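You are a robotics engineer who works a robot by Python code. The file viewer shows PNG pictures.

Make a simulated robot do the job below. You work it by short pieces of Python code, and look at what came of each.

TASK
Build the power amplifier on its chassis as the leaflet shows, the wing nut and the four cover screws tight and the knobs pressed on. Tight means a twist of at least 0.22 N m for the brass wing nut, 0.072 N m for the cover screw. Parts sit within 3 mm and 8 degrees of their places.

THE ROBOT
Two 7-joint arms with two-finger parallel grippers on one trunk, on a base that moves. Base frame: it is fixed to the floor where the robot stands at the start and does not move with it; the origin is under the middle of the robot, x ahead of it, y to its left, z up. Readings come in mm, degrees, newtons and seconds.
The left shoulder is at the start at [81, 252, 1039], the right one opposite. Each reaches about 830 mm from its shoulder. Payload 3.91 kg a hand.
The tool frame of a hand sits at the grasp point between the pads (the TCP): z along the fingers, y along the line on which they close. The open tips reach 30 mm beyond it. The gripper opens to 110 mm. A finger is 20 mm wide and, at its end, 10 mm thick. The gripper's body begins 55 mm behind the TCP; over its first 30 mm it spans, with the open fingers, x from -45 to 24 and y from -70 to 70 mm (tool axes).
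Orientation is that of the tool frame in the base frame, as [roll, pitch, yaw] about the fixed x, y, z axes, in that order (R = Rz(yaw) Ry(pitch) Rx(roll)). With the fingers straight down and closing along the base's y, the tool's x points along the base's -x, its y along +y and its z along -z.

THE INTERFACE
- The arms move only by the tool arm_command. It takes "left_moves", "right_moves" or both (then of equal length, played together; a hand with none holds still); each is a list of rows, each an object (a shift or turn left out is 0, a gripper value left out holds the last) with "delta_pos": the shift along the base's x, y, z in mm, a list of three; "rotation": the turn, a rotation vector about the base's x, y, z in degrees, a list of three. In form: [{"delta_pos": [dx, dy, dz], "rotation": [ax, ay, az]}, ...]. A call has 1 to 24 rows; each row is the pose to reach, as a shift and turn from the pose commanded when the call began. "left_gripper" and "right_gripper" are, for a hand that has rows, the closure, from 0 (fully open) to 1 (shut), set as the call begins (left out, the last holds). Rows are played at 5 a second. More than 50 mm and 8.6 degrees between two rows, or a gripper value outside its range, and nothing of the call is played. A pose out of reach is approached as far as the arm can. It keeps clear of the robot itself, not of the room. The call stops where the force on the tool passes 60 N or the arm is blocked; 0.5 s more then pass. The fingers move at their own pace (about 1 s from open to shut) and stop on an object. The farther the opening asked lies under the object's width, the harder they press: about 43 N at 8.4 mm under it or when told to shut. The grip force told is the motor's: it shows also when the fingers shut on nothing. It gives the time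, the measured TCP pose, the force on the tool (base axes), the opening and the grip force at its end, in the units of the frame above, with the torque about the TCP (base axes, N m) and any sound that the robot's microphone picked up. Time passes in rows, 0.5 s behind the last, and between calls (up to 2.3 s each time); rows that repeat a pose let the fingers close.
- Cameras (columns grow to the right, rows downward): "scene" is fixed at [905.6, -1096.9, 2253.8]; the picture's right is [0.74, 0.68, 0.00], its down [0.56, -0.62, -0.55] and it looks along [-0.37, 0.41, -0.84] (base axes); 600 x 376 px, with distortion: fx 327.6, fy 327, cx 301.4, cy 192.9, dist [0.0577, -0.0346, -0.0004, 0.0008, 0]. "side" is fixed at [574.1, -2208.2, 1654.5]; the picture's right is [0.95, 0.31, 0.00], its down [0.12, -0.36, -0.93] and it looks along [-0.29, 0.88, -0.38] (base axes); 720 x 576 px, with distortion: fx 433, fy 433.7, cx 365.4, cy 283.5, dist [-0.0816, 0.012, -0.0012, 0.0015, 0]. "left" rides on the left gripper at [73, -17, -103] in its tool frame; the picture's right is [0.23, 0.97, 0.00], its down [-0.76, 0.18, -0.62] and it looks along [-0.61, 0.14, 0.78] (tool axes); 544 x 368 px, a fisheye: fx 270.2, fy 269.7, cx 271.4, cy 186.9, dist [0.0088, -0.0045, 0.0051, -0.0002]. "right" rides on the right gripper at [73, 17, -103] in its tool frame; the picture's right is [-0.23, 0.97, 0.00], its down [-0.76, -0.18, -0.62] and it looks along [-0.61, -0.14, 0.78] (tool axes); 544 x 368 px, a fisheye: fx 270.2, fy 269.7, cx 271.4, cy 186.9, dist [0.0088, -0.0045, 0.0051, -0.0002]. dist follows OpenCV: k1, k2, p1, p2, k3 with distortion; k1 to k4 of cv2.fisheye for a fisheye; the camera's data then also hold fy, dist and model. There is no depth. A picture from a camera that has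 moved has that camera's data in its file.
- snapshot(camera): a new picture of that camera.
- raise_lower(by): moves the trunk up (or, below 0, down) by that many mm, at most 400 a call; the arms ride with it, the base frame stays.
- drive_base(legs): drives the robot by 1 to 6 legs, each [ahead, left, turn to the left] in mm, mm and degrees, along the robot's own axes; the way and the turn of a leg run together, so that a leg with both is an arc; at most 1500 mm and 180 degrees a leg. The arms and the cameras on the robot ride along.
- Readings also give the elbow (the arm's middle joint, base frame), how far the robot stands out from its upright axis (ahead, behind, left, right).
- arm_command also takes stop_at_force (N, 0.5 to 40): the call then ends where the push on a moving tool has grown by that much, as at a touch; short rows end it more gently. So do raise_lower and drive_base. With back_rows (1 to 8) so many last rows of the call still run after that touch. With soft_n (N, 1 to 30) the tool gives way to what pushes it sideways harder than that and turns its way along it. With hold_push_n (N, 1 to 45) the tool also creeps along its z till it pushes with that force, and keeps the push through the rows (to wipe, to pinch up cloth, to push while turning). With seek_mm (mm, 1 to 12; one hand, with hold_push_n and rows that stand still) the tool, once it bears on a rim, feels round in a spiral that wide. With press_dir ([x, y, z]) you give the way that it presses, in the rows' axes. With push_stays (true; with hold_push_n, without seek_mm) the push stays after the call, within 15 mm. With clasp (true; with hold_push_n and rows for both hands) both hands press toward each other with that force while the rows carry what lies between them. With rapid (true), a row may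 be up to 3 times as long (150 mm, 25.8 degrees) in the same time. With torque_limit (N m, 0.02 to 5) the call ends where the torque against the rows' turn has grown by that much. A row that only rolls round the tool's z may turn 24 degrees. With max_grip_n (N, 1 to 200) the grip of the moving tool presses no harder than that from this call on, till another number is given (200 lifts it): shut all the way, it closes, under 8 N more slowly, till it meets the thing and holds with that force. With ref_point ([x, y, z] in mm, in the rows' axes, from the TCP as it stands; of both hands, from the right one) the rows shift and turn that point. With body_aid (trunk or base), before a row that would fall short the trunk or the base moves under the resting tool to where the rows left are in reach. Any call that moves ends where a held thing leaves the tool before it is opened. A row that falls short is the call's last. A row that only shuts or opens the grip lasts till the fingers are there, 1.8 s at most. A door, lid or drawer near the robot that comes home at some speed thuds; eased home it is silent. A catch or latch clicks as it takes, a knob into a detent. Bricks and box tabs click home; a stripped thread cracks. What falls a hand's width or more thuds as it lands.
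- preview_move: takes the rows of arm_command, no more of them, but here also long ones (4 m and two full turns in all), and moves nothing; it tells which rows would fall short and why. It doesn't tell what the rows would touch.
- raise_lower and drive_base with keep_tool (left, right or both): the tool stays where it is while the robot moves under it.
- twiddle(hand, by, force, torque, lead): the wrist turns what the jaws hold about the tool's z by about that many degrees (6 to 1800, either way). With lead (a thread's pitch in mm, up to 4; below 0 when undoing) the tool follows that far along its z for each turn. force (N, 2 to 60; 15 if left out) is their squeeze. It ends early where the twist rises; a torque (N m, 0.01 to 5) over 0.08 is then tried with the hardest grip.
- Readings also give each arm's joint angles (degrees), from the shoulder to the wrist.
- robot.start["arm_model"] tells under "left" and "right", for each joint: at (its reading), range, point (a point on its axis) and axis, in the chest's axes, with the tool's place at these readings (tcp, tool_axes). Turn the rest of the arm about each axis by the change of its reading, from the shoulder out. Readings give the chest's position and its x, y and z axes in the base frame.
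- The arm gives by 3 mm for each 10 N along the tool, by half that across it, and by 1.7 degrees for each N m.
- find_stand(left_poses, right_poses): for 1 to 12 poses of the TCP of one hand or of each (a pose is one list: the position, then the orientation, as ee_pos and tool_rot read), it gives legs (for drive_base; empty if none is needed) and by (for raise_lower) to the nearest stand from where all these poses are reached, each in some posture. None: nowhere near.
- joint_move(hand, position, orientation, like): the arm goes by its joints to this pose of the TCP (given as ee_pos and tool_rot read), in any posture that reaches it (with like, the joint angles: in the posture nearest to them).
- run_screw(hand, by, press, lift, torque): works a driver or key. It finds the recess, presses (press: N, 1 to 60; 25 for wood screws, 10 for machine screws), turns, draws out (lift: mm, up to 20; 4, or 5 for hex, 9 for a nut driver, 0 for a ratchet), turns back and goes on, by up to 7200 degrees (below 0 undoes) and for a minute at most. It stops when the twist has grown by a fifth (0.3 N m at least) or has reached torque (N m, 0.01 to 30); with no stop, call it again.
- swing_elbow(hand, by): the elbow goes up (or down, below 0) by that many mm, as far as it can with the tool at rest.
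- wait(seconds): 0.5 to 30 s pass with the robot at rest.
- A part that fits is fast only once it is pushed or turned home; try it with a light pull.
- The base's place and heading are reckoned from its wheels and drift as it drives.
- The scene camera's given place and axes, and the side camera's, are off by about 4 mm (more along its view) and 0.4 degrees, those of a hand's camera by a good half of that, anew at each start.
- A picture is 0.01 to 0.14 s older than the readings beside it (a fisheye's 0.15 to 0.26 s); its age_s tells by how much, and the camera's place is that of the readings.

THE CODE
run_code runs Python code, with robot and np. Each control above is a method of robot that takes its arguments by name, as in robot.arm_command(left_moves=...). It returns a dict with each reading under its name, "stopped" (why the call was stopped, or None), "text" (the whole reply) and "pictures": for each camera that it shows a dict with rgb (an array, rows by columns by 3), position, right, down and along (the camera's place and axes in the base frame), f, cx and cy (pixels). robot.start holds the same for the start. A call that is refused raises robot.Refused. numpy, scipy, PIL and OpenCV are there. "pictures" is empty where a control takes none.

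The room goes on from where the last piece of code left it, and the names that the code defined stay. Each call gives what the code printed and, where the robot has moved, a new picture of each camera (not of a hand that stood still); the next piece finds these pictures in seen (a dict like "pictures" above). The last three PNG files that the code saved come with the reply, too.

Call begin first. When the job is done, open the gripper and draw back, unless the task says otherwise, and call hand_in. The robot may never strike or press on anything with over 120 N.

Request:
begin()

```text
The code runs in /workdir/runs/start0.
clock: 0.0
left_ee_pos: [547.4, 250.1, 951.8]
left_tool_rot: [180.0, 0.0, -180.0]
left_contact_force: [0.1, 0.4, -0.9]
left_ft_torque: [0.03, 0.0, 0.0]
left_width: 110.0
left_gripper_force: 0.1
left_joint angles: [115.0, 40.6, -59.5, 94.8, 85.0, -115.2, 51.3]
left_elbow: [348.5, 450.2, 1014.7]
right_ee_pos: [329.1, -158.1, 1057.3]
right_tool_rot: [-180.0, 0.1, -180.0]
right_contact_force: [0.7, 0.0, -0.6]
right_ft_torque: [0.05, -0.02, -0.03]
right_width: 109.9
right_gripper_force: 0.0
right_joint angles: [132.9, 36.5, -55.5, 127.7, -57.0, 115.2, -78.8]
right_elbow: [356.6, -431.3, 1100.8]
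trunk travel left (down, up): [-300.0, 214.0]
robot x, y, heading: [0.9, 0.0, 0.1]
stands out: [600.0, 316.0, 529.0, 506.0]
chest position: [65.2, 1.1, 1050.4]
chest axes: [[0.8328, 0.0, -0.5536], [0.0, 1.0, 0.0], [0.5536, 0.0, 0.8328]]
at 0 s; pictures: scene, right, left, side
```

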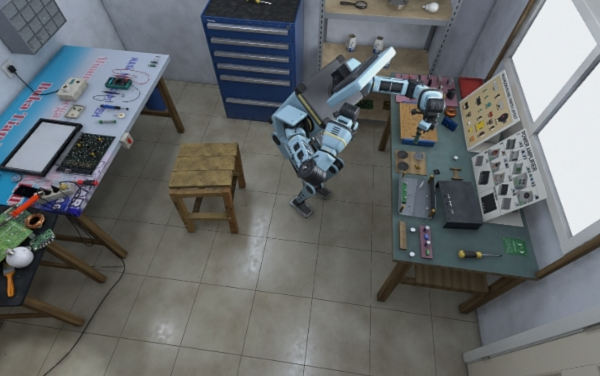

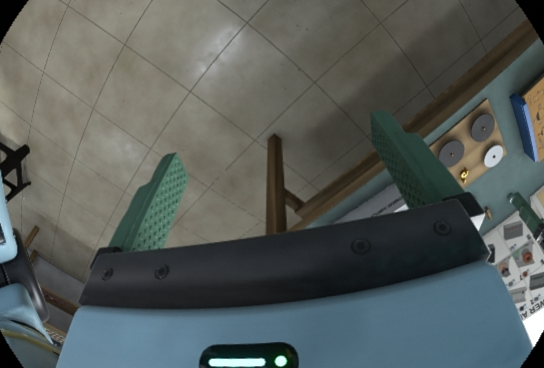

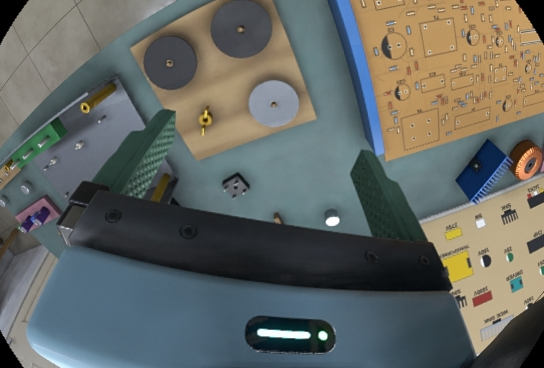

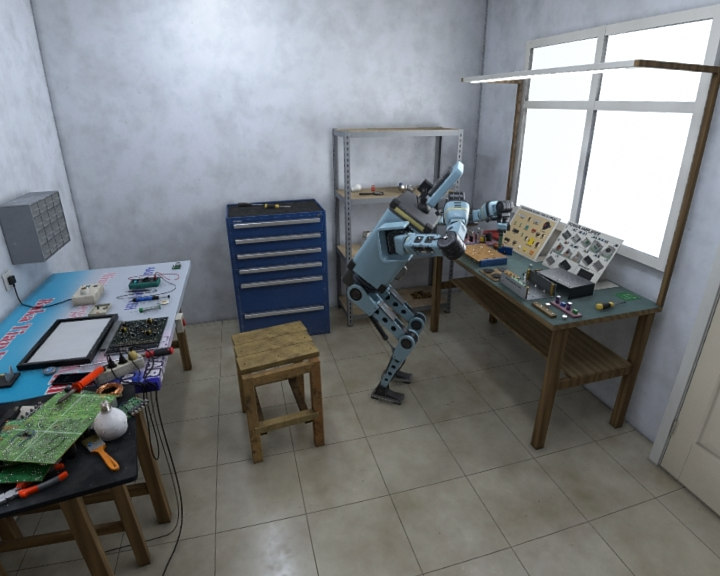

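```python
import numpy as np, cv2, json
from PIL import Image
print(robot.start.keys())
for k,v in robot.start.items():
    if k not in('pictures','text'): print(k, v)
for c,p in robot.start['pictures'].items():
    print(c,{k:(v if k!='rgb' else v.shape) for k,v in p.items()})
def crop(p,x0,y0,x1,y1,s,name):
    im=p['rgb'] if isinstance(p,dict) else p
    im=np.ascontiguousarray(im[y0:y1,x0:x1])
    im=cv2.resize(im,None,fx=s,fy=s,interpolation=cv2.INTER_CUBIC)
    Image.fromarray(im).save(name)
P=robot.start['pictures']
crop(P['scene'],370,60,560,290,5,'a.png')
crop(P['side'],440,190,660,340,5,'b.png')
```

```text
dict_keys(['stopped', 'text', 'clock', 'left_ee_pos', 'left_tool_rot', 'left_contact_force', 'left_ft_torque', 'left_width', 'left_gripper_force', 'left_joint angles', 'left_elbow', 'right_ee_pos', 'right_tool_rot', 'right_contact_force', 'right_ft_torque', 'right_width', 'right_gripper_force', 'right_joint angles', 'right_elbow', 'trunk travel left (down, up)', 'robot x, y, heading', 'stands out', 'chest position', 'chest axes', 'pictures', 'arm_model'])
stopped None
clock 0.0
left_ee_pos [547.4, 250.1, 951.8]
left_tool_rot [180.0, 0.0, -180.0]
left_contact_force [0.1, 0.4, -0.9]
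left_ft_torque [0.03, 0.0, 0.0]
left_width 110.0
left_gripper_force 0.1
left_joint angles [115.0, 40.6, -59.5, 94.8, 85.0, -115.2, 51.3]
left_elbow [348.5, 450.2, 1014.7]
right_ee_pos [329.1, -158.1, 1057.3]
right_tool_rot [-180.0, 0.1, -180.0]
right_contact_force [0.7, 0.0, -0.6]
right_ft_torque [0.05, -0.02, -0.03]
right_width 109.9
right_gripper_force 0.0
right_joint angles [132.9, 36.5, -55.5, 127.7, -57.0, 115.2, -78.8]
right_elbow [356.6, -431.3, 1100.8]
trunk travel left (down, up) [-300.0, 214.0]
robot x, y, heading [0.9, 0.0, 0.1]
stands out [600.0, 316.0, 529.0, 506.0]
chest position [65.2, 1.1, 1050.4]
chest axes [[0.8328, 0.0, -0.5536], [0.0, 1.0, 0.0], [0.5536, 0.0, 0.8328]]
arm_model {'left': {'at': [114.97, 40.62, -59.52, 94.78, 85.0, -115.17, 51.28], 'range': [[-66.0, 170.0], [-23.0, 147.0], [-147.0, 147.0], [2.0, 144.0], [-164.0, 164.0], [-115.0, 115.0], [-172.0, 172.0]], 'point': [[20.0, 182.0, 0.0], [20.0, 252.0, 0.0], [88.7, 317.0, 32.0], [257.8, 449.1, 127.6], [302.3, 397.5, 204.5], [351.6, 250.0, 343.9], [382.1, 250.0, 298.1]], 'axis': [[0.0, -1.0, 0.0], [-0.4222, 0.0, 0.9065], [-0.688, -0.6511, -0.3205], [0.6632, -0.385, -0.6418], [-0.2361, 0.7061, -0.6676], [-0.6497, -0.6256, -0.432], [-0.5536, -0.0001, 0.8328]], 'slides': [False, False, False, False, False, False, False], 'tcp': [456.8, 250.0, 185.7], 'tool_axes': [[-0.8328, -0.0001, -0.5536], [-0.0001, 1.0, 0.0], [0.5536, 0.0001, -0.8328]]}, 'right': {'at': [132.94, 36.46, -55.53, 127.68, -57.01, 115.16, -78.84], 'range': [[-66.0, 170.0], [-23.0, 147.0], [-147.0, 147.0], [2.0, 144.0], [-164.0, 164.0], [-115.0, 115.0], [-172.0, 172.0]], 'point': [[20.0, -182.0, 0.0], [20.0, -252.0, 0.0], [78.8, -311.3, 54.7], [215.1, -429.9, 204.8], [191.1, -344.5, 256.8], [111.5, -159.0, 310.5], [142.0, -159.0,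 264.7]], 'axis': [[0.0, -1.0, 0.0], [0.6813, 0.0, -0.732], [0.5888, -0.5942, 0.5479], [-0.8078, -0.4553, 0.3743], [-0.3813, 0.888, 0.2571], [-0.8169, -0.1934, -0.5435], [0.5539, 0.0001, -0.8326]], 'slides': [False, False, False, False, False, False, False], 'tcp': [216.7, -159.0, 152.3], 'tool_axes': [[-0.8326, 0.0002, -0.5539], [0.0001, 1.0, 0.0001], [0.5539, 0.0001, -0.8326]]}}
scene {'position': array([  905.6, -1096.9,  2253.8]), 'right': array([0.7378, 0.675 , 0.    ]), 'down': array([ 0.5638, -0.6163, -0.5499]), 'along': array([-0.3712,  0.4057, -0.8353]), 'f': 327.6, 'cx': 301.4, 'cy': 192.9, 'fy': 327.0, 'dist': array([ 0.0577, -0.0346, -0.0004,  0.0008,  0.    ]), 'model': 'radial', 'age_s': 0.104, 'rgb': (376, 600, 3)}
right {'position': array([ 256.8, -141.7, 1159.9]), 'right': array([0.2283, 0.9736, 0.0012]), 'down': array([ 0.7614, -0.1793,  0.6229]), 'along': array([ 0.6067, -0.1413, -0.7822]), 'f': 270.2, 'cx': 271.4, 'cy': 186.9, 'fy': 269.7, 'dist': array([ 0.0088, -0.0045,  0.0051, -0.0002]), 'model': 'fisheye', 'age_s': 0.229, 'rgb': (368, 544, 3)}
left {'position': array([ 474.1,  232.9, 1055. ]), 'right': array([-0.2262,  0.9741,  0.0015]), 'down': array([0.7621, 0.176 , 0.6231]), 'along': array([ 0.6066,  0.142 , -0.7821]), 'f': 270.2, 'cx': 271.4, 'cy': 186.9, 'fy': 269.7, 'dist': array([ 0.0088, -0.0045,  0.0051, -0.0002]), 'model': 'fisheye', 'age_s': 0.238, 'rgb': (368, 544, 3)}
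side {'position': array([  574.1, -2208.2,  1654.5]), 'right': array([0.9504, 0.3109, 0.    ]), 'down': array([ 0.1178, -0.3599, -0.9255]), 'along': array([-0.2878,  0.8796, -0.3787]), 'f': 433.0, 'cx': 365.4, 'cy': 283.5, 'fy': 433.7, 'dist': array([-0.0816,  0.012 , -0.0012,  0.0015,  0.    ]), 'model': 'radial', 'age_s': 0.077, 'rgb': (576, 720, 3)}
at 0 s; pictures: a.png, b.png
```

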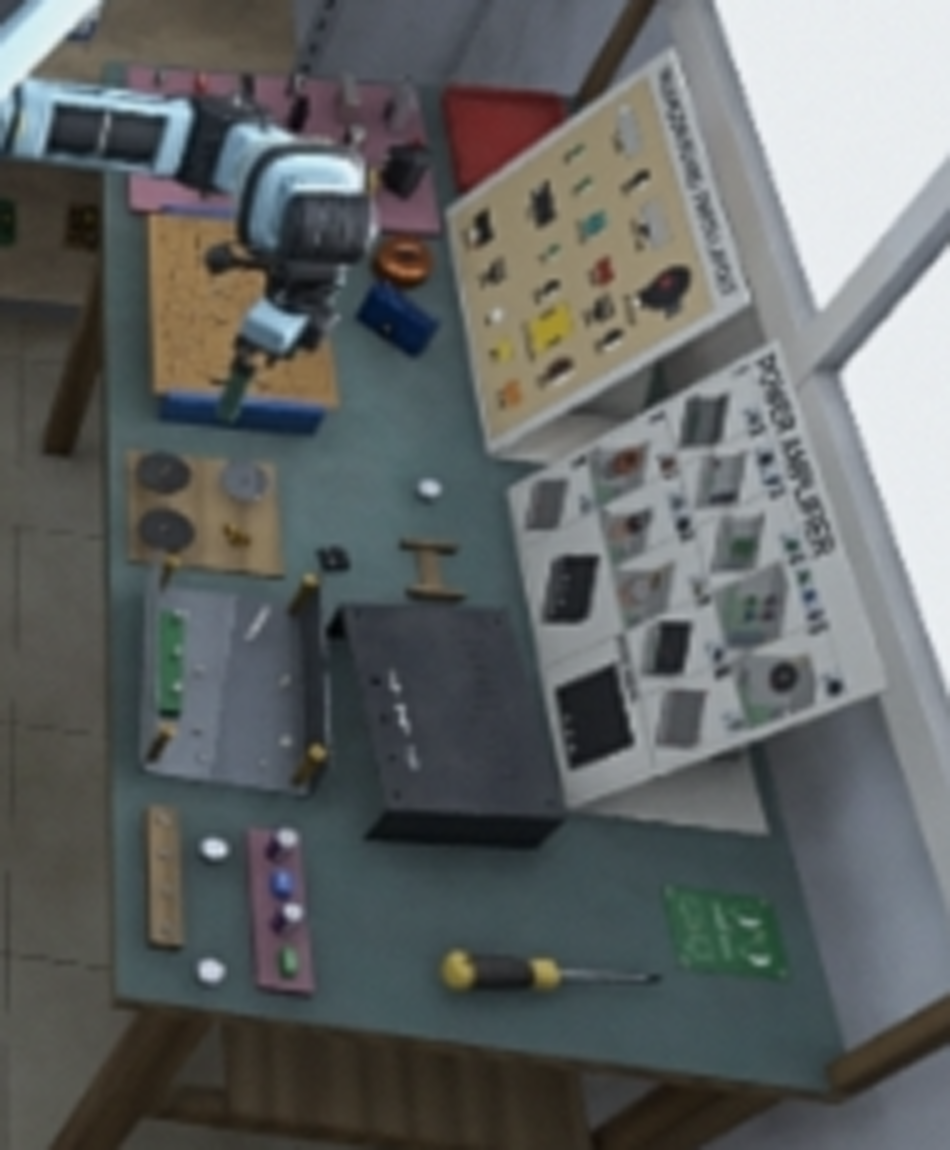

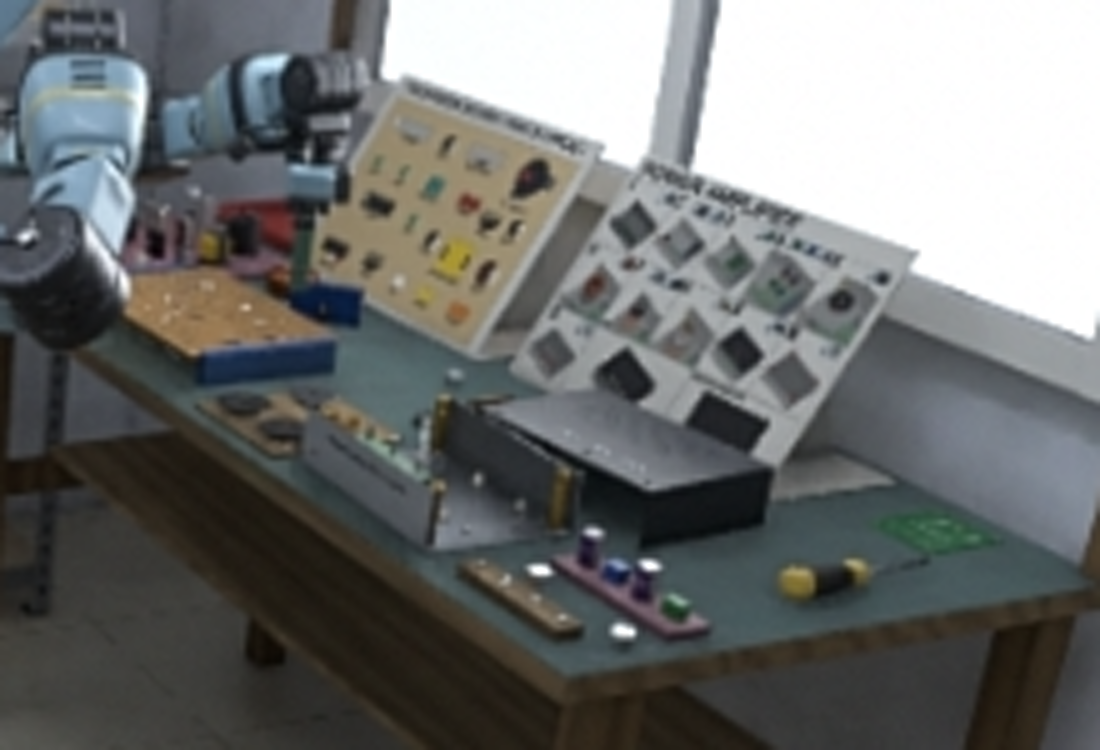

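```python
src = r'''
import numpy as np, cv2, json, time
from PIL import Image, ImageDraw
from scipy.spatial.transform import Rotation as Rot
from scipy.optimize import least_squares
np.set_printoptions(precision=2,suppress=True,linewidth=160)
def Rcam(p): 
    M=np.array([p['right'],p['down'],p['along']],float).T
    U,_,Vt=np.linalg.svd(M); return U@Vt
def proj(p,X):
    X=np.asarray(X,float); sh=X.shape[:-1]; X=X.reshape(-1,3)
    c=(X-p['position'])@Rcam(p); d=p['dist']
    if p['model']=='fisheye':
        r=np.hypot(c[:,0],c[:,1])+1e-12; th=np.arctan2(r,c[:,2])
        td=th*(1+d[0]*th**2+d[1]*th**4+d[2]*th**6+d[3]*th**8)
        x=c[:,0]/r*td; y=c[:,1]/r*td
    else:
        a=c[:,0]/c[:,2]; b=c[:,1]/c[:,2]; r2=a*a+b*b
        k=1+d[0]*r2+d[1]*r2**2+d[4]*r2**3
        x=a*k+2*d[2]*a*b+d[3]*(r2+2*a*a); y=b*k+d[2]*(r2+2*b*b)+2*d[3]*a*b
    return np.stack([p['f']*x+p['cx'],p['fy']*y+p['cy']],-1).reshape(sh+(2,))
def ray(p,uv):
    uv=np.asarray(uv,float); sh=uv.shape[:-1]; uv=uv.reshape(-1,2); d=p['dist']
    x=(uv[:,0]-p['cx'])/p['f']; y=(uv[:,1]-p['cy'])/p['fy']
    if p['model']=='fisheye':
        td=np.hypot(x,y)+1e-12; th=td.copy()
        for _ in range(12): th=td/(1+d[0]*th**2+d[1]*th**4+d[2]*th**6+d[3]*th**8)
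        c=np.stack([x/td*np.sin(th),y/td*np.sin(th),np.cos(th)],-1)
    else:
        a,b=x.copy(),y.copy()
        for _ in range(20):
            r2=a*a+b*b; k=1+d[0]*r2+d[1]*r2**2+d[4]*r2**3
            a=(x-2*d[2]*a*b-d[3]*(r2+2*a*a))/k; b=(y-d[2]*(r2+2*b*b)-2*d[3]*a*b)/k
        c=np.stack([a,b,np.ones_like(a)],-1); c/=np.linalg.norm(c,axis=1,keepdims=True)
    return (c@Rcam(p).T).reshape(sh+(3,))
def onz(p,uv,z):
    d=ray(p,uv); t=(z-p['position'][2])/d[...,2]
    return p['position']+d*t[...,None]
def onplane(p,uv,o,n):
    d=ray(p,uv); n=np.asarray(n,float); t=((np.asarray(o)-p['position'])@n)/(d@n)
    return p['position']+d*np.asarray(t)[...,None]
def tri(obs):
    A=np.zeros((3,3)); b=np.zeros(3)
    for p,uv in obs:
        d=ray(p,uv); M=np.eye(3)-np.outer(d,d); w=1
        A+=M; b+=M@p['position']
    X=np.linalg.solve(A,b)
    r=least_squares(lambda X:np.concatenate([proj(p,X)-uv for p,uv in obs]),X)
    return r.x, r.fun
def save(im,name): Image.fromarray(np.ascontiguousarray(im)).save(name)
def crop(p,x0,y0,x1,y1,s,name=None,grid=0,gamma=1.0):
    im=p['rgb'] if isinstance(p,dict) else p
    x0=max(0,int(x0));y0=max(0,int(y0));x1=int(x1);y1=int(y1)
    im=np.ascontiguousarray(im[y0:y1,x0:x1])
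    im=cv2.resize(im,None,fx=s,fy=s,interpolation=cv2.INTER_CUBIC)
    if gamma!=1: im=(255*(im/255.)**gamma).astype(np.uint8)
    if grid:
        for x in range(-(-x0//grid)*grid,x1,grid):
            X=int((x-x0+.5)*s); cv2.line(im,(X,0),(X,8),(255,255,0),1); cv2.putText(im,str(x),(X-12,20),0,.4,(255,255,0),1)
        for y in range(-(-y0//grid)*grid,y1,grid):
            Y=int((y-y0+.5)*s); cv2.line(im,(0,Y),(8,Y),(255,255,0),1); cv2.putText(im,str(y),(10,Y+4),0,.4,(255,255,0),1)
    if name: save(im,name)
    return im
def warp(p,o,u,v,W,H):
    jj,ii=np.meshgrid(np.arange(W),np.arange(H))
    X=np.asarray(o,float)+jj[...,None]*np.asarray(u,float)+ii[...,None]*np.asarray(v,float)
    uv=proj(p,X).astype(np.float32)
    return cv2.remap(p['rgb'],uv[...,0],uv[...,1],cv2.INTER_CUBIC)
def top(p,z,x0,x1,y0,y1,s,name=None,grid=20,gamma=1.0,lines=False):
    """top view: up=+x, left=+y ; s px/mm"""
    W=int((y1-y0)*s);H=int((x1-x0)*s)
    im=warp(p,[x1,y1,z],[0,-1/s,0],[-1/s,0,0],W,H)
    if gamma!=1: im=(255*(im/255.)**gamma).astype(np.uint8)
    if grid:
        for y in np.arange(np.ceil(y0/grid)*grid,y1+.01,grid):
            X=int(round((y1-y)*s)); cv2.line(im,(X,0),(X,8),(255,255,0),1); cv2.putText(im,'%d'%y,(X-12,20),0,.38,(255,255,0),1)
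            for x in np.arange(np.ceil(x0/grid)*grid,x1+.01,grid):
                Y=int(round((x1-x)*s)); cv2.circle(im,(X,Y),1,(255,0,255),-1)
        for x in np.arange(np.ceil(x0/grid)*grid,x1+.01,grid):
            Y=int(round((x1-x)*s)); cv2.line(im,(0,Y),(8,Y),(255,255,0),1); cv2.putText(im,'%d'%x,(10,Y+4),0,.38,(255,255,0),1)
    if name: save(im,name)
    return im
def RPY(r): return Rot.from_euler('xyz',r,degrees=True).as_matrix()
def toRPY(R): return Rot.from_matrix(R).as_euler('xyz',degrees=True)
def RV(v): return Rot.from_rotvec(np.asarray(v,float),degrees=True).as_matrix()
def toRV(R): return Rot.from_matrix(R).as_rotvec(degrees=True)
DOWN=RPY([180,0,180])
def Rd(yaw=0,tilt=0,roll=0):
    """fingers down, turned by yaw about z; tilt>0 leans fingertips toward +x (of yawed frame)"""
    return RV([0,0,yaw])@RV([0,-tilt,0])@RV([roll,0,0])@DOWN
'''
open('/workdir/h.py','w').write(src)
exec(src)
P=robot.start['pictures']
print(tri([(P['scene'],(370+428/5,60+488/5)),(P['left'],(332,216)),(P['side'],(440+455/5,190+376/5))]))
print(tri([(P['scene'],(370+281/5,60+577/5)),(P['left'],(198,160))]))
print(tri([(P['scene'],(370+116/5,60+997/5)),(P['side'],(440+568/5,190+683/5))]))
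```

```text
(array([740.22, 393.11, 762.07]), array([-0.89,  2.17,  0.48,  1.88, -4.8 ,  3.12]))
(array([677.72, 182.08, 763.94]), array([-0.49,  0.1 ,  0.06,  0.12]))
(array([ 834.38, -364.38,  768.68]), array([ 1.43,  1.91, -2.08, -0.79]))
at 0 s; pictures: none, as the robot has not moved
```

```python
top(P['scene'],760,200,1400,-450,900,0.9,'a.png',grid=100)
top(P['left'],765,450,900,-50,550,1.8,'b.png',grid=50)
```

```text
at 0 s; pictures: a.png, b.png
```

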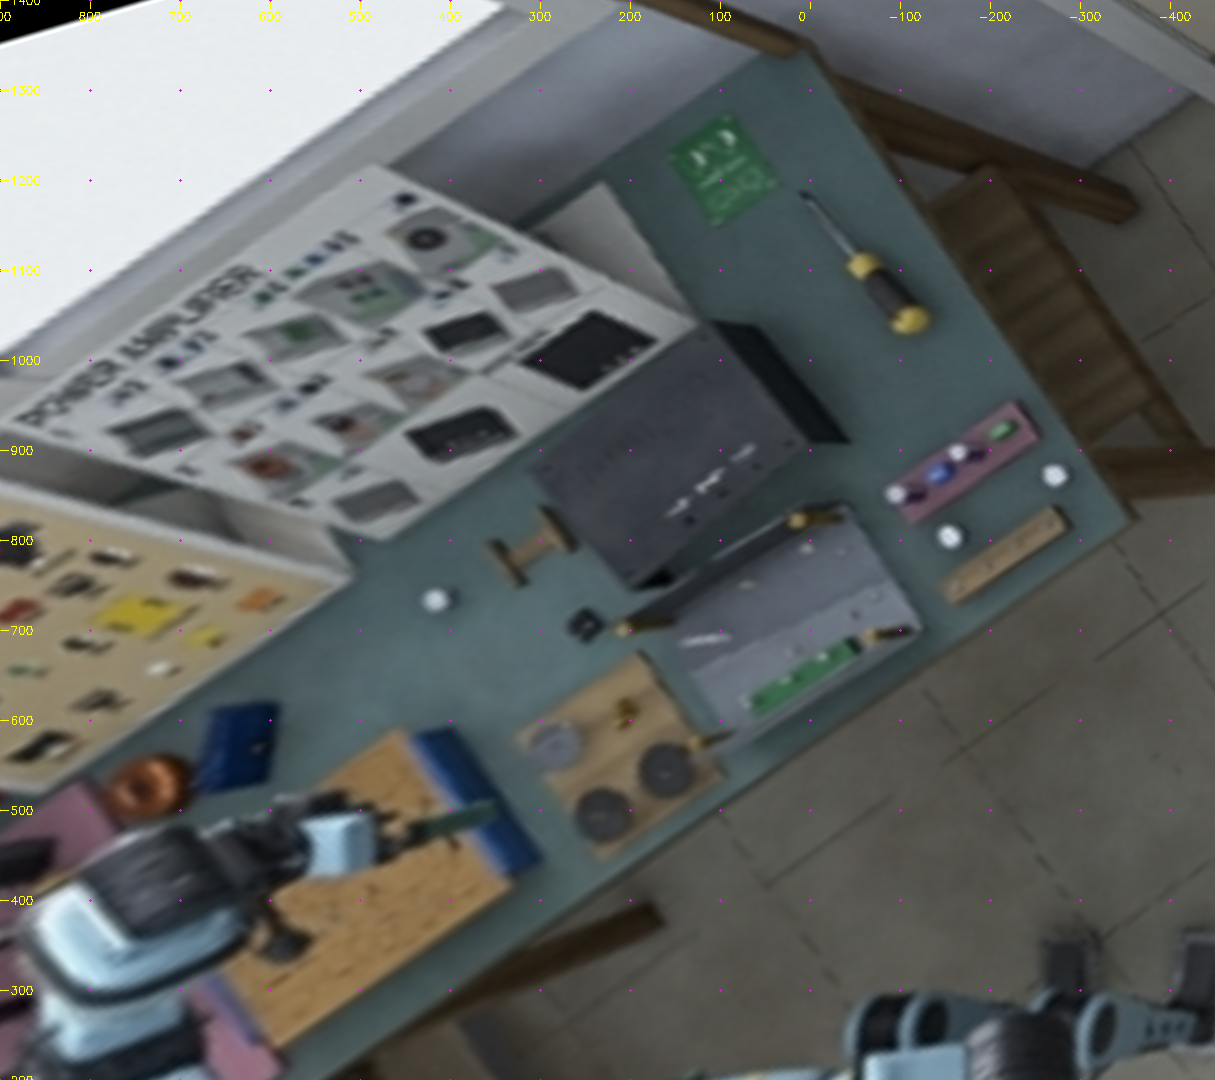

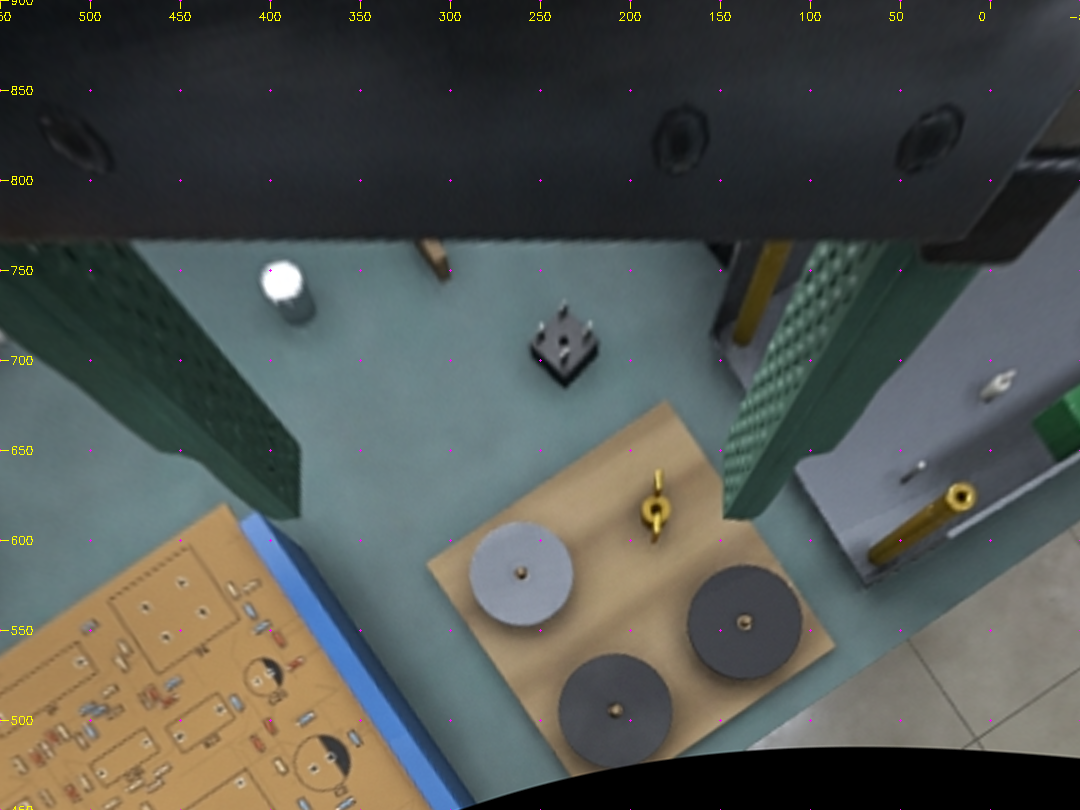

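```python
S=lambda x,y:(P['scene'],(370+x/5-.4,60+y/5-.4)); D=lambda x,y:(P['side'],(440+x/5-.4,190+y/5-.4))
for n,o in dict(TL=[S(778,343),D(643,155)],TR=[S(885,690),D(917,253)],BL=[S(508,490),D(510,372)],lamp=[S(400,260),D(280,285)],sd=[S(458,970),D(797,583)],knob=[S(210,970),D(622,632)],cov=[S(385,812),D(650,490)]).items(): print(n,tri(o))
src2=r'''
LAST={}
def upd(r):
    for k,v in r.items():
        if k not in('pictures','text'): LAST[k]=v
    return r
def rd():
    return upd(robot.wait(seconds=0.5))
def pose(h): return np.array(LAST[h+'_ee_pos'],float),RPY(LAST[h+'_tool_rot'])
def st(h,r=None):
    r=r or LAST
    print(h,'pos',np.array(r[h+'_ee_pos']),'rot',np.array(r[h+'_tool_rot']),'F',np.array(r[h+'_contact_force']),'T',np.array(r[h+'_ft_torque']),'w',r[h+'_width'],'gf',r[h+'_gripper_force'],'stop',r.get('stopped'))
def snap(c):
    r=robot.snapshot(camera=c); return r['pictures'][c]
'''
open('/workdir/h2.py','w').write(src2); exec(src2)
r=rd(); print(r['text'])
r=robot.snapshot(camera='left'); print(r.keys()); print(r['text'])
```

```text
TL (array([ 934.66,  512.33, 1048.27]), array([ 1.04,  1.37, -1.89, -0.77]))
TR (array([1166.44,  174.51, 1045.32]), array([ 1.28,  1.79, -2.57, -0.74]))
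BL (array([814.77, 434.54, 789.75]), array([ 1.31,  1.72, -2.1 , -0.91]))
lamp (array([537.3 , 686.13, 794.69]), array([ 0.71,  0.89, -1.06, -0.56]))
sd (array([1049.9 , -140.66,  797.74]), array([ 1.32,  1.84, -2.24, -0.69]))
knob (array([ 881.02, -293.42,  793.45]), array([ 1.2 ,  1.62, -1.83, -0.67]))
cov (array([916.9 , -71.68, 848.63]), array([ 1.17,  1.57, -1.88, -0.69]))
clock: 0.5
left_ee_pos: [547.4, 250.0, 951.8]
left_tool_rot: [180.0, 0.0, -180.0]
left_contact_force: [-0.3, 0.1, 0.3]
left_mean force: [0.13, -0.06, -0.11]
left_ft_torque: [-0.02, 0.01, -0.02]
left_width: 110.0
left_gripper_force: 0.1
left_joint angles: [115.0, 40.6, -59.5, 94.8, 85.0, -115.2, 51.3]
left_elbow: [348.5, 450.2, 1014.7]
right_ee_pos: [329.1, -158.1, 1057.3]
right_tool_rot: [-180.0, 0.1, -180.0]
right_contact_force: [-0.4, 0.2, 0.4]
right_mean force: [0.16, -0.1, -0.31]
right_ft_torque: [0.0, 0.01, -0.02]
right_width: 109.9
right_gripper_force: 0.1
right_joint angles: [132.9, 36.5, -55.5, 127.7, -57.0, 115.2, -78.8]
right_elbow: [356.6, -431.3, 1100.8]
trunk travel left (down, up): [-300.0, 214.0]
robot x, y, heading: [0.9, 0.0, 0.1]
stands out: [600.0, 316.0, 529.0, 506.0]
chest position: [65.2, 1.1, 1050.4]
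chest axes: [[0.8328, 0.0, -0.5536], [0.0, 1.0, 0.0], [0.5536, 0.0, 0.8328]]
dict_keys(['stopped', 'text', 'taken', 'pictures'])
taken
at 1 s; pictures: scene, side
```

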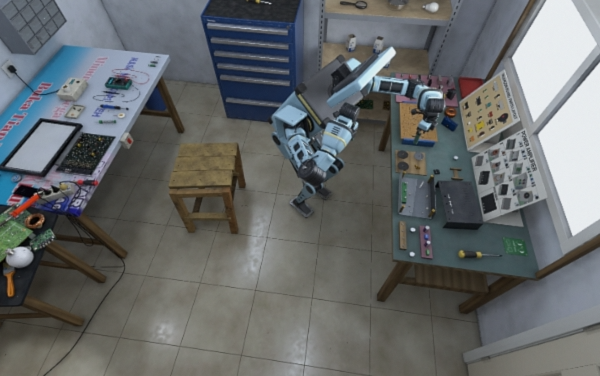

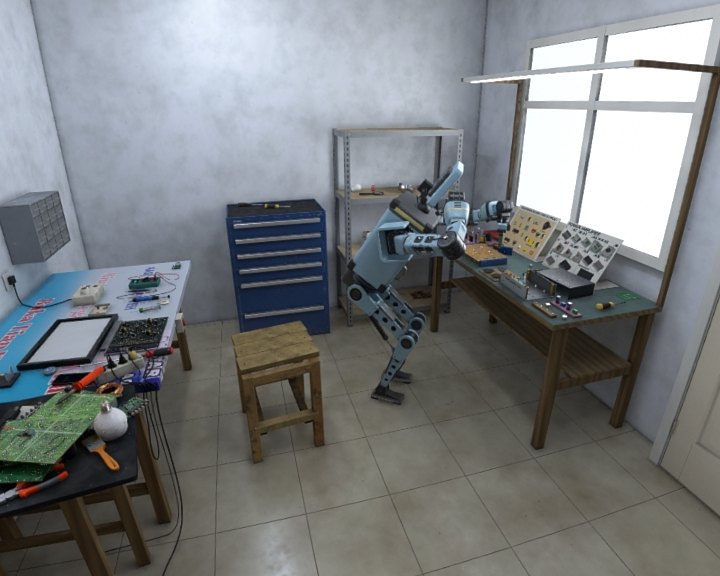

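```python
src3=r'''
def rows_to(h,pos=None,R=None,step=40,rstep=7,nmin=1):
    p0,R0=pose(h)
    d=np.zeros(3) if pos is None else np.asarray(pos,float)-p0
    rv=np.zeros(3) if R is None else toRV(R@R0.T)
    n=max(nmin,int(np.ceil(np.linalg.norm(d)/step)),int(np.ceil(np.linalg.norm(rv)/rstep)))
    return [dict(delta_pos=[float(x) for x in d*(i+1)/n],rotation=[float(x) for x in rv*(i+1)/n]) for i in range(n)],d,rv
def cmd(h,rows,g=None,**k):
    a={h+'_moves':rows}
    if g is not None: a[h+'_gripper']=float(g)
    return upd(robot.arm_command(**a,**k))
def mv(h,pos=None,R=None,g=None,step=40,rstep=7,hold=0,show=True,**k):
    for it in range(6):
        rows,d,rv=rows_to(h,pos,R,step,rstep)
        full=len(rows)+hold<=24
        rr=rows+[rows[-1]]*hold if full else rows[:min(24,len(rows)-1)]
        r=cmd(h,rr,g,**k)
        if full or r['stopped']: break
    if show: st(h,r)
    return r
def prev(h,pos=None,R=None):
    rows,d,rv=rows_to(h,pos,R,80,12)
    r=robot.preview_move(**{h+'_moves':rows[:24]}); print(r['text']); return r
def rel(h,d=(0,0,0),rv=(0,0,0),n=None,g=None,hold=0,show=True,**k):
    d=np.asarray(d,float); rv=np.asarray(rv,float)
    if n is None: n=max(1,int(np.ceil(np.linalg.norm(d)/40)),int(np.ceil(np.linalg.norm(rv)/7)))
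    rows=[dict(delta_pos=[float(x) for x in d*(i+1)/n],rotation=[float(x) for x in rv*(i+1)/n]) for i in range(n)]
    r=cmd(h,rows+[rows[-1]]*hold,g,**k)
    if show: st(h,r)
    return r
def grip(h,w,n=3,**k):
    return rel(h,n=n,g=float(np.clip(1-w/110,0,1)),**k)
'''
open('/workdir/h3.py','w').write(src3); exec(src3)
r=rel('left',[-60,0,90])
a=np.radians(33.4)
# arc leg: turn first, then straight
tgt=160*np.array([np.cos(a),np.sin(a)])-300*np.array([-np.sin(a),np.cos(a)])
r=upd(robot.drive_base(legs=[[0,0,33.4],[0,-300,0],[160,0,0]])); print(r['text'])
```

```text
left pos [ 487.   250.7 1042.4] rot [ 180.     0.1 -180. ] F [-0.8 -0.4 -0.3] T [0.01 0.02 0.01] w 110.0 gf 0.1 stop None
clock: 7.3
left_ee_pos: [582.4, 307.6, 1040.6]
left_tool_rot: [-179.9, -0.3, -147.0]
left_contact_force: [0.4, -0.2, -0.7]
left_ft_torque: [-0.05, 0.04, 0.02]
left_width: 110.0
left_gripper_force: 0.1
left_joint angles: [131.7, 46.2, -68.2, 102.2, 102.7, -115.7, 60.0]
left_elbow: [322.7, 402.5, 1091.3]
right_ee_pos: [673.4, -121.2, 1056.5]
right_tool_rot: [-180.0, -0.3, -146.7]
right_contact_force: [0.9, 1.0, 0.4]
right_ft_torque: [-0.01, 0.05, 0.0]
right_width: 109.9
right_gripper_force: 0.0
right_joint angles: [131.2, 36.4, -55.2, 128.3, -58.0, 115.3, -78.7]
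right_elbow: [843.6, -335.1, 1101.2]
trunk travel left (down, up): [-307.0, 208.0]
robot x, y, heading: [309.7, -170.6, 33.4]
stands out: [543.0, 312.0, 549.0, 506.0]
chest position: [363.4, -134.3, 1055.5]
chest axes: [[0.6978, 0.4573, -0.5512], [-0.5482, 0.8364, 0.0], [0.461, 0.3022, 0.8344]]
at 7 s; pictures: scene, right, left, side
```

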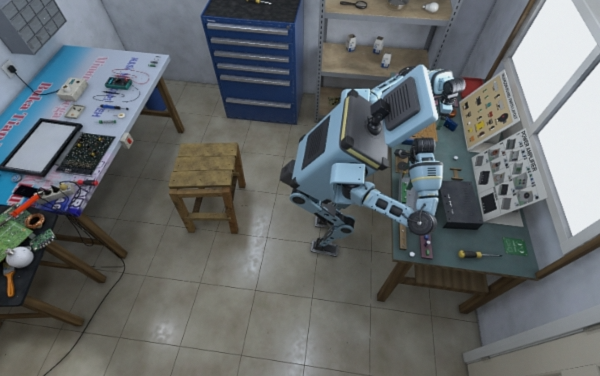

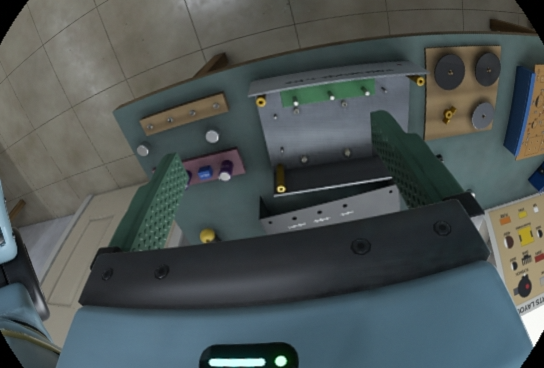

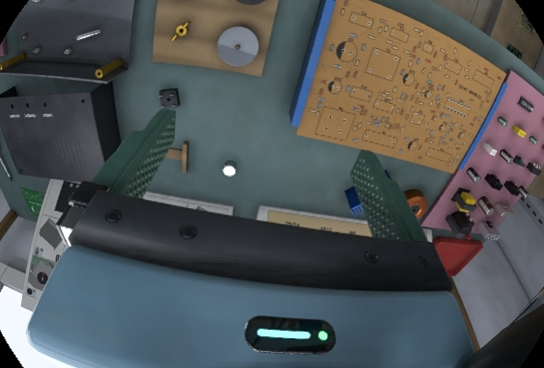

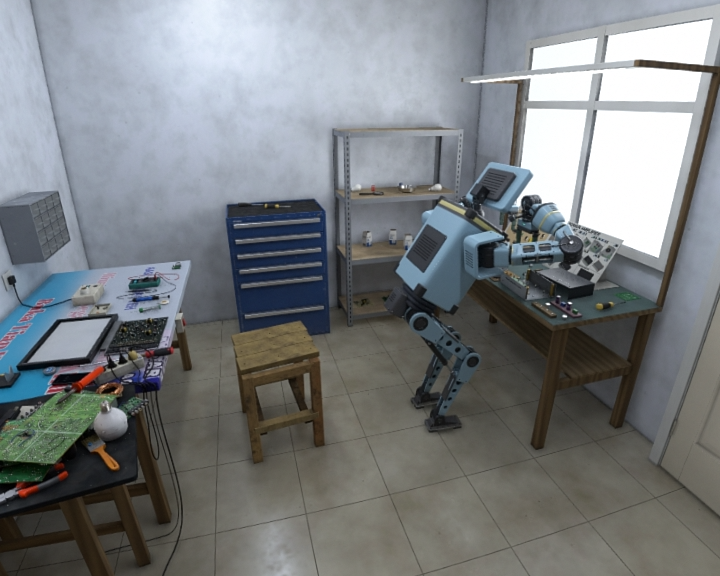

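```python
src4=r'''
WA=33.4; RW=RV([0,0,WA])   # bench frame -> base
def b2w(v): return RW.T@np.asarray(v,float)
def w2b(v): return [float(x) for x in RW@np.asarray(v,float)]
def camw(p):
    q=dict(p)
    for k in('position','right','down','along'): q[k]=b2w(p[k])
    return q
def upd(r):
    o={}
    for k,v in r.items():
        if k=='pictures': o[k]={c:camw(p) for c,p in v.items()}; continue
        if k.endswith(('ee_pos','contact_force','ft_torque','mean force','_elbow','chest position')): v=b2w(v)
        elif k.endswith('tool_rot'): v=toRPY(RW.T@RPY(v))
        o[k]=v
        if k!='text': LAST[k]=v
    return o
def rd(t=0.5): return upd(robot.wait(seconds=t))
def snap(c):
    p=camw(robot.snapshot(camera=c)['pictures'][c])
    if c in('left','right'): p['tcp'],p['Rt']=pose(c); p['hand']=c
    return p
def brows(rows): return [dict(delta_pos=w2b(r.get('delta_pos',[0,0,0])),rotation=w2b(r.get('rotation',[0,0,0]))) for r in rows]
def cmd(h,rows,g=None,**k):
    a={h+'_moves':brows(rows)}
    if g is not None: a[h+'_gripper']=float(g)
    for q in('press_dir','ref_point'):
        if q in k: k[q]=w2b(k[q])
    return upd(robot.arm_command(**a,**k))
def prev(h,pos=None,R=None):
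    rows,d,rv=rows_to(h,pos,R,80,12)
    r=robot.preview_move(**{h+'_moves':brows(rows[:24])}); print(r['text']); return r
def bpose(pos,R): return w2b(pos)+[float(x) for x in toRPY(RW@R)]
def jmove(h,pos,R,like=None):
    b=bpose(pos,R); k={} if like is None else dict(like=[float(x) for x in like])
    r=upd(robot.joint_move(hand=h,position=b[:3],orientation=b[3:],**k)); st(h,r); return r
def st(h,r=None):
    r=r or LAST; R=RPY(r[h+'_tool_rot'])
    print(h,'pos',np.array(r[h+'_ee_pos']),'dR',toRPY(R@DOWN.T),'F',np.array(r.get(h+'_mean force',r[h+'_contact_force'])),'T',np.array(r[h+'_ft_torque']),'w',r[h+'_width'],'gf',r[h+'_gripper_force'],'stop',r.get('stopped'))
def extra(r):
    for l in r['text'].split('\n'):
        if not l.startswith(('left_','right_','clock','trunk tr','robot x','stands out','chest')): print('  >>',l)
def jn(h): print(h,'joints',LAST[h+'_joint angles'],'elbow',LAST[h+'_elbow'])
'''
open('/workdir/h4.py','w').write(src4); exec(src4)
r=rd(); st('left',r); st('right',r); print(LAST['chest position'])
pl=snap('left'); pr=snap('right')
top(pr,750,430,900,-820,-50,1.5,'a.png',grid=50)
top(pl,750,430,950,-450,400,1.4,'b.png',grid=50)
```

```text
left pos [ 654.19  -64.58 1040.6 ] dR [0.1 0.1 0. ] F [-0.38  0.12 -0.18] T [0.04 0.04 0.02] w 110.0 gf 0.1 stop None
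right pos [ 493.28 -471.75 1056.7 ] dR [ 0.   0.  -0.2] F [ 0.34  0.09 -0.23] T [-0.01  0.01  0.01] w 109.9 gf 0.1 stop None
[ 227.82 -313.01 1055.6 ]
at 8 s; pictures: scene, side, a.png, b.png
```

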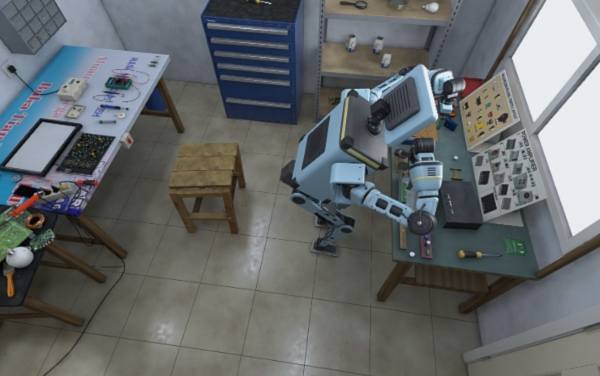

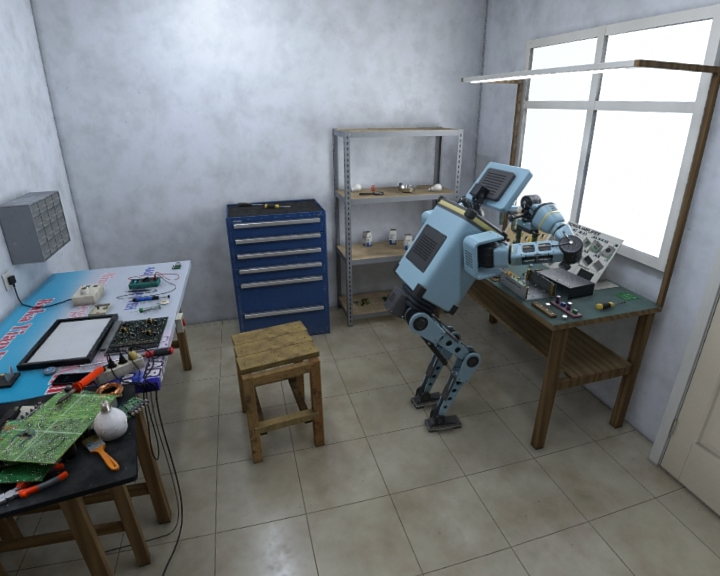

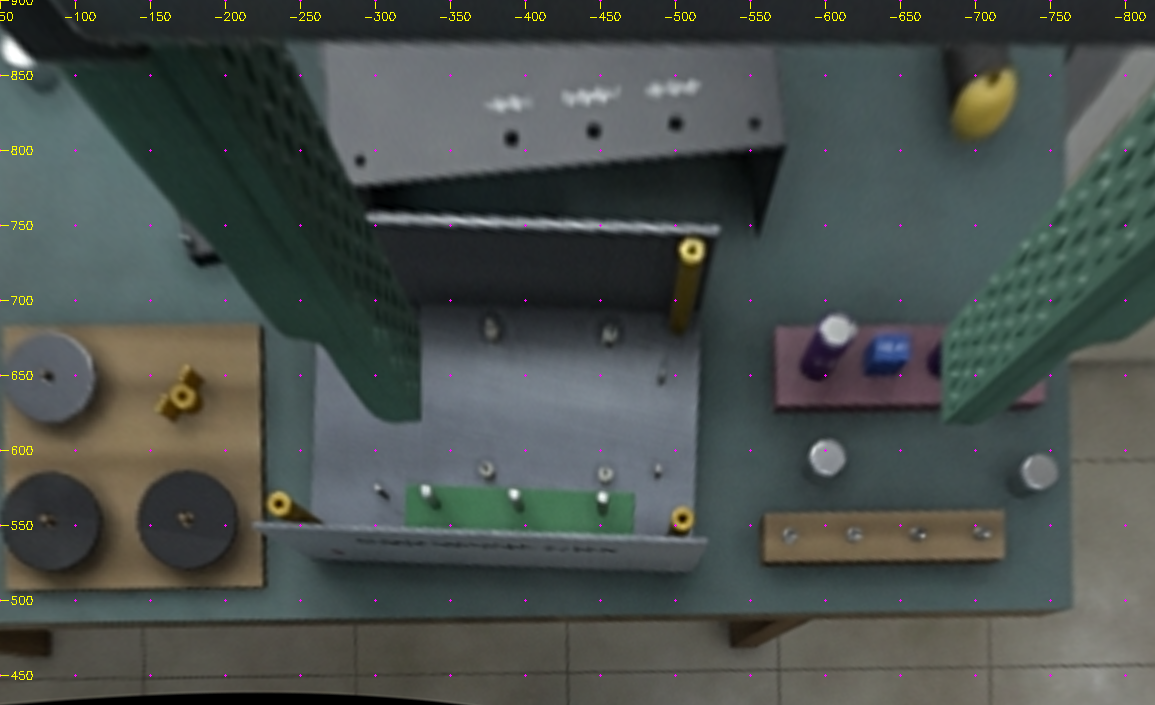

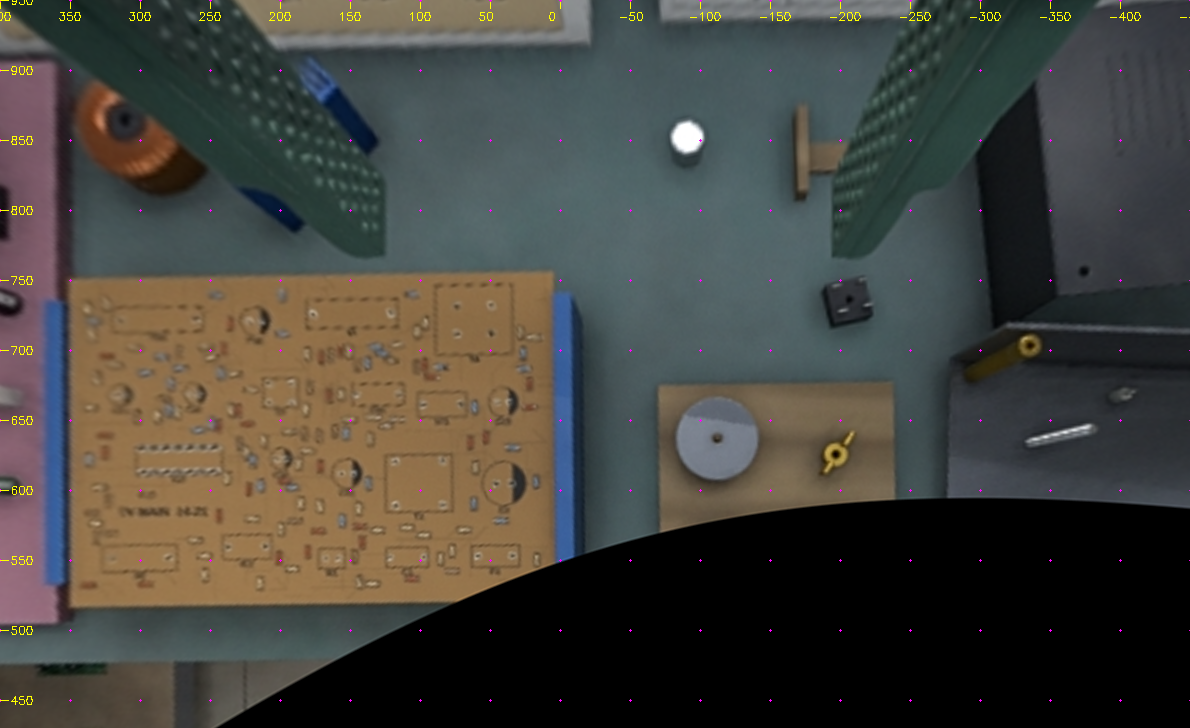

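```python
CAMT={'left':np.array([73.,-17,-103]),'right':np.array([73.,17,-103])}
def lookpose(h,X,dist,R,ang=18):
    a=np.radians(ang); d=R@np.array([-np.sin(a),0,np.cos(a)])
    cam=np.asarray(X,float)-dist*d
    return cam-R@CAMT[h]
R=Rd(0,41); T=lookpose('right',[990,-290,895],280,R); print(T)
r=prev('right',T,R)
```

```text
[ 872.66 -307.   1009.37]
every row is in reach
at 8 s; pictures: scene, side
```

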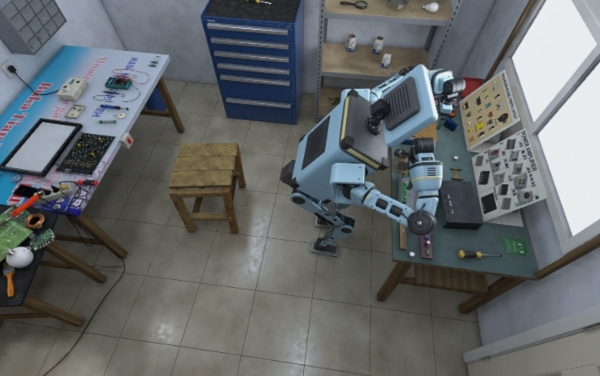

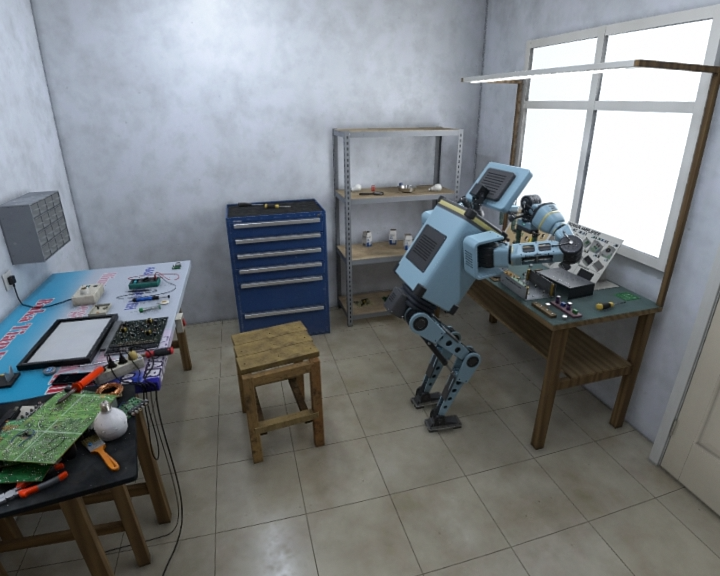

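```python
r=mv('right',T,R); jn('right')
L1=snap('right')
def leaf(p,o,s,W,H,name,ang=61):
    up=np.array([np.cos(np.radians(ang)),0,np.sin(np.radians(ang))]); rt=np.array([0,-1.,0])
    im=warp(p,np.asarray(o)-rt*W/2+up*H/2,rt/s,-up/s,int(W*s),int(H*s)); save(im,name); return im
im=leaf(L1,[990,-290,895],2.6,480,360,'a.png')
```

```text
right pos [ 872.72 -307.02 1007.5 ] dR [  0.1 -40.9  -0.3] F [-1.66  0.02 -0.5 ] T [-0.02  0.    0.02] w 109.9 gf 0.1 stop None
right joints [135.4, 3.5, -90.8, 63.0, -115.0, 75.1, -116.9] elbow [ 570.94 -554.7  1119.5 ]
at 11 s; pictures: scene, right, side, a.png
```

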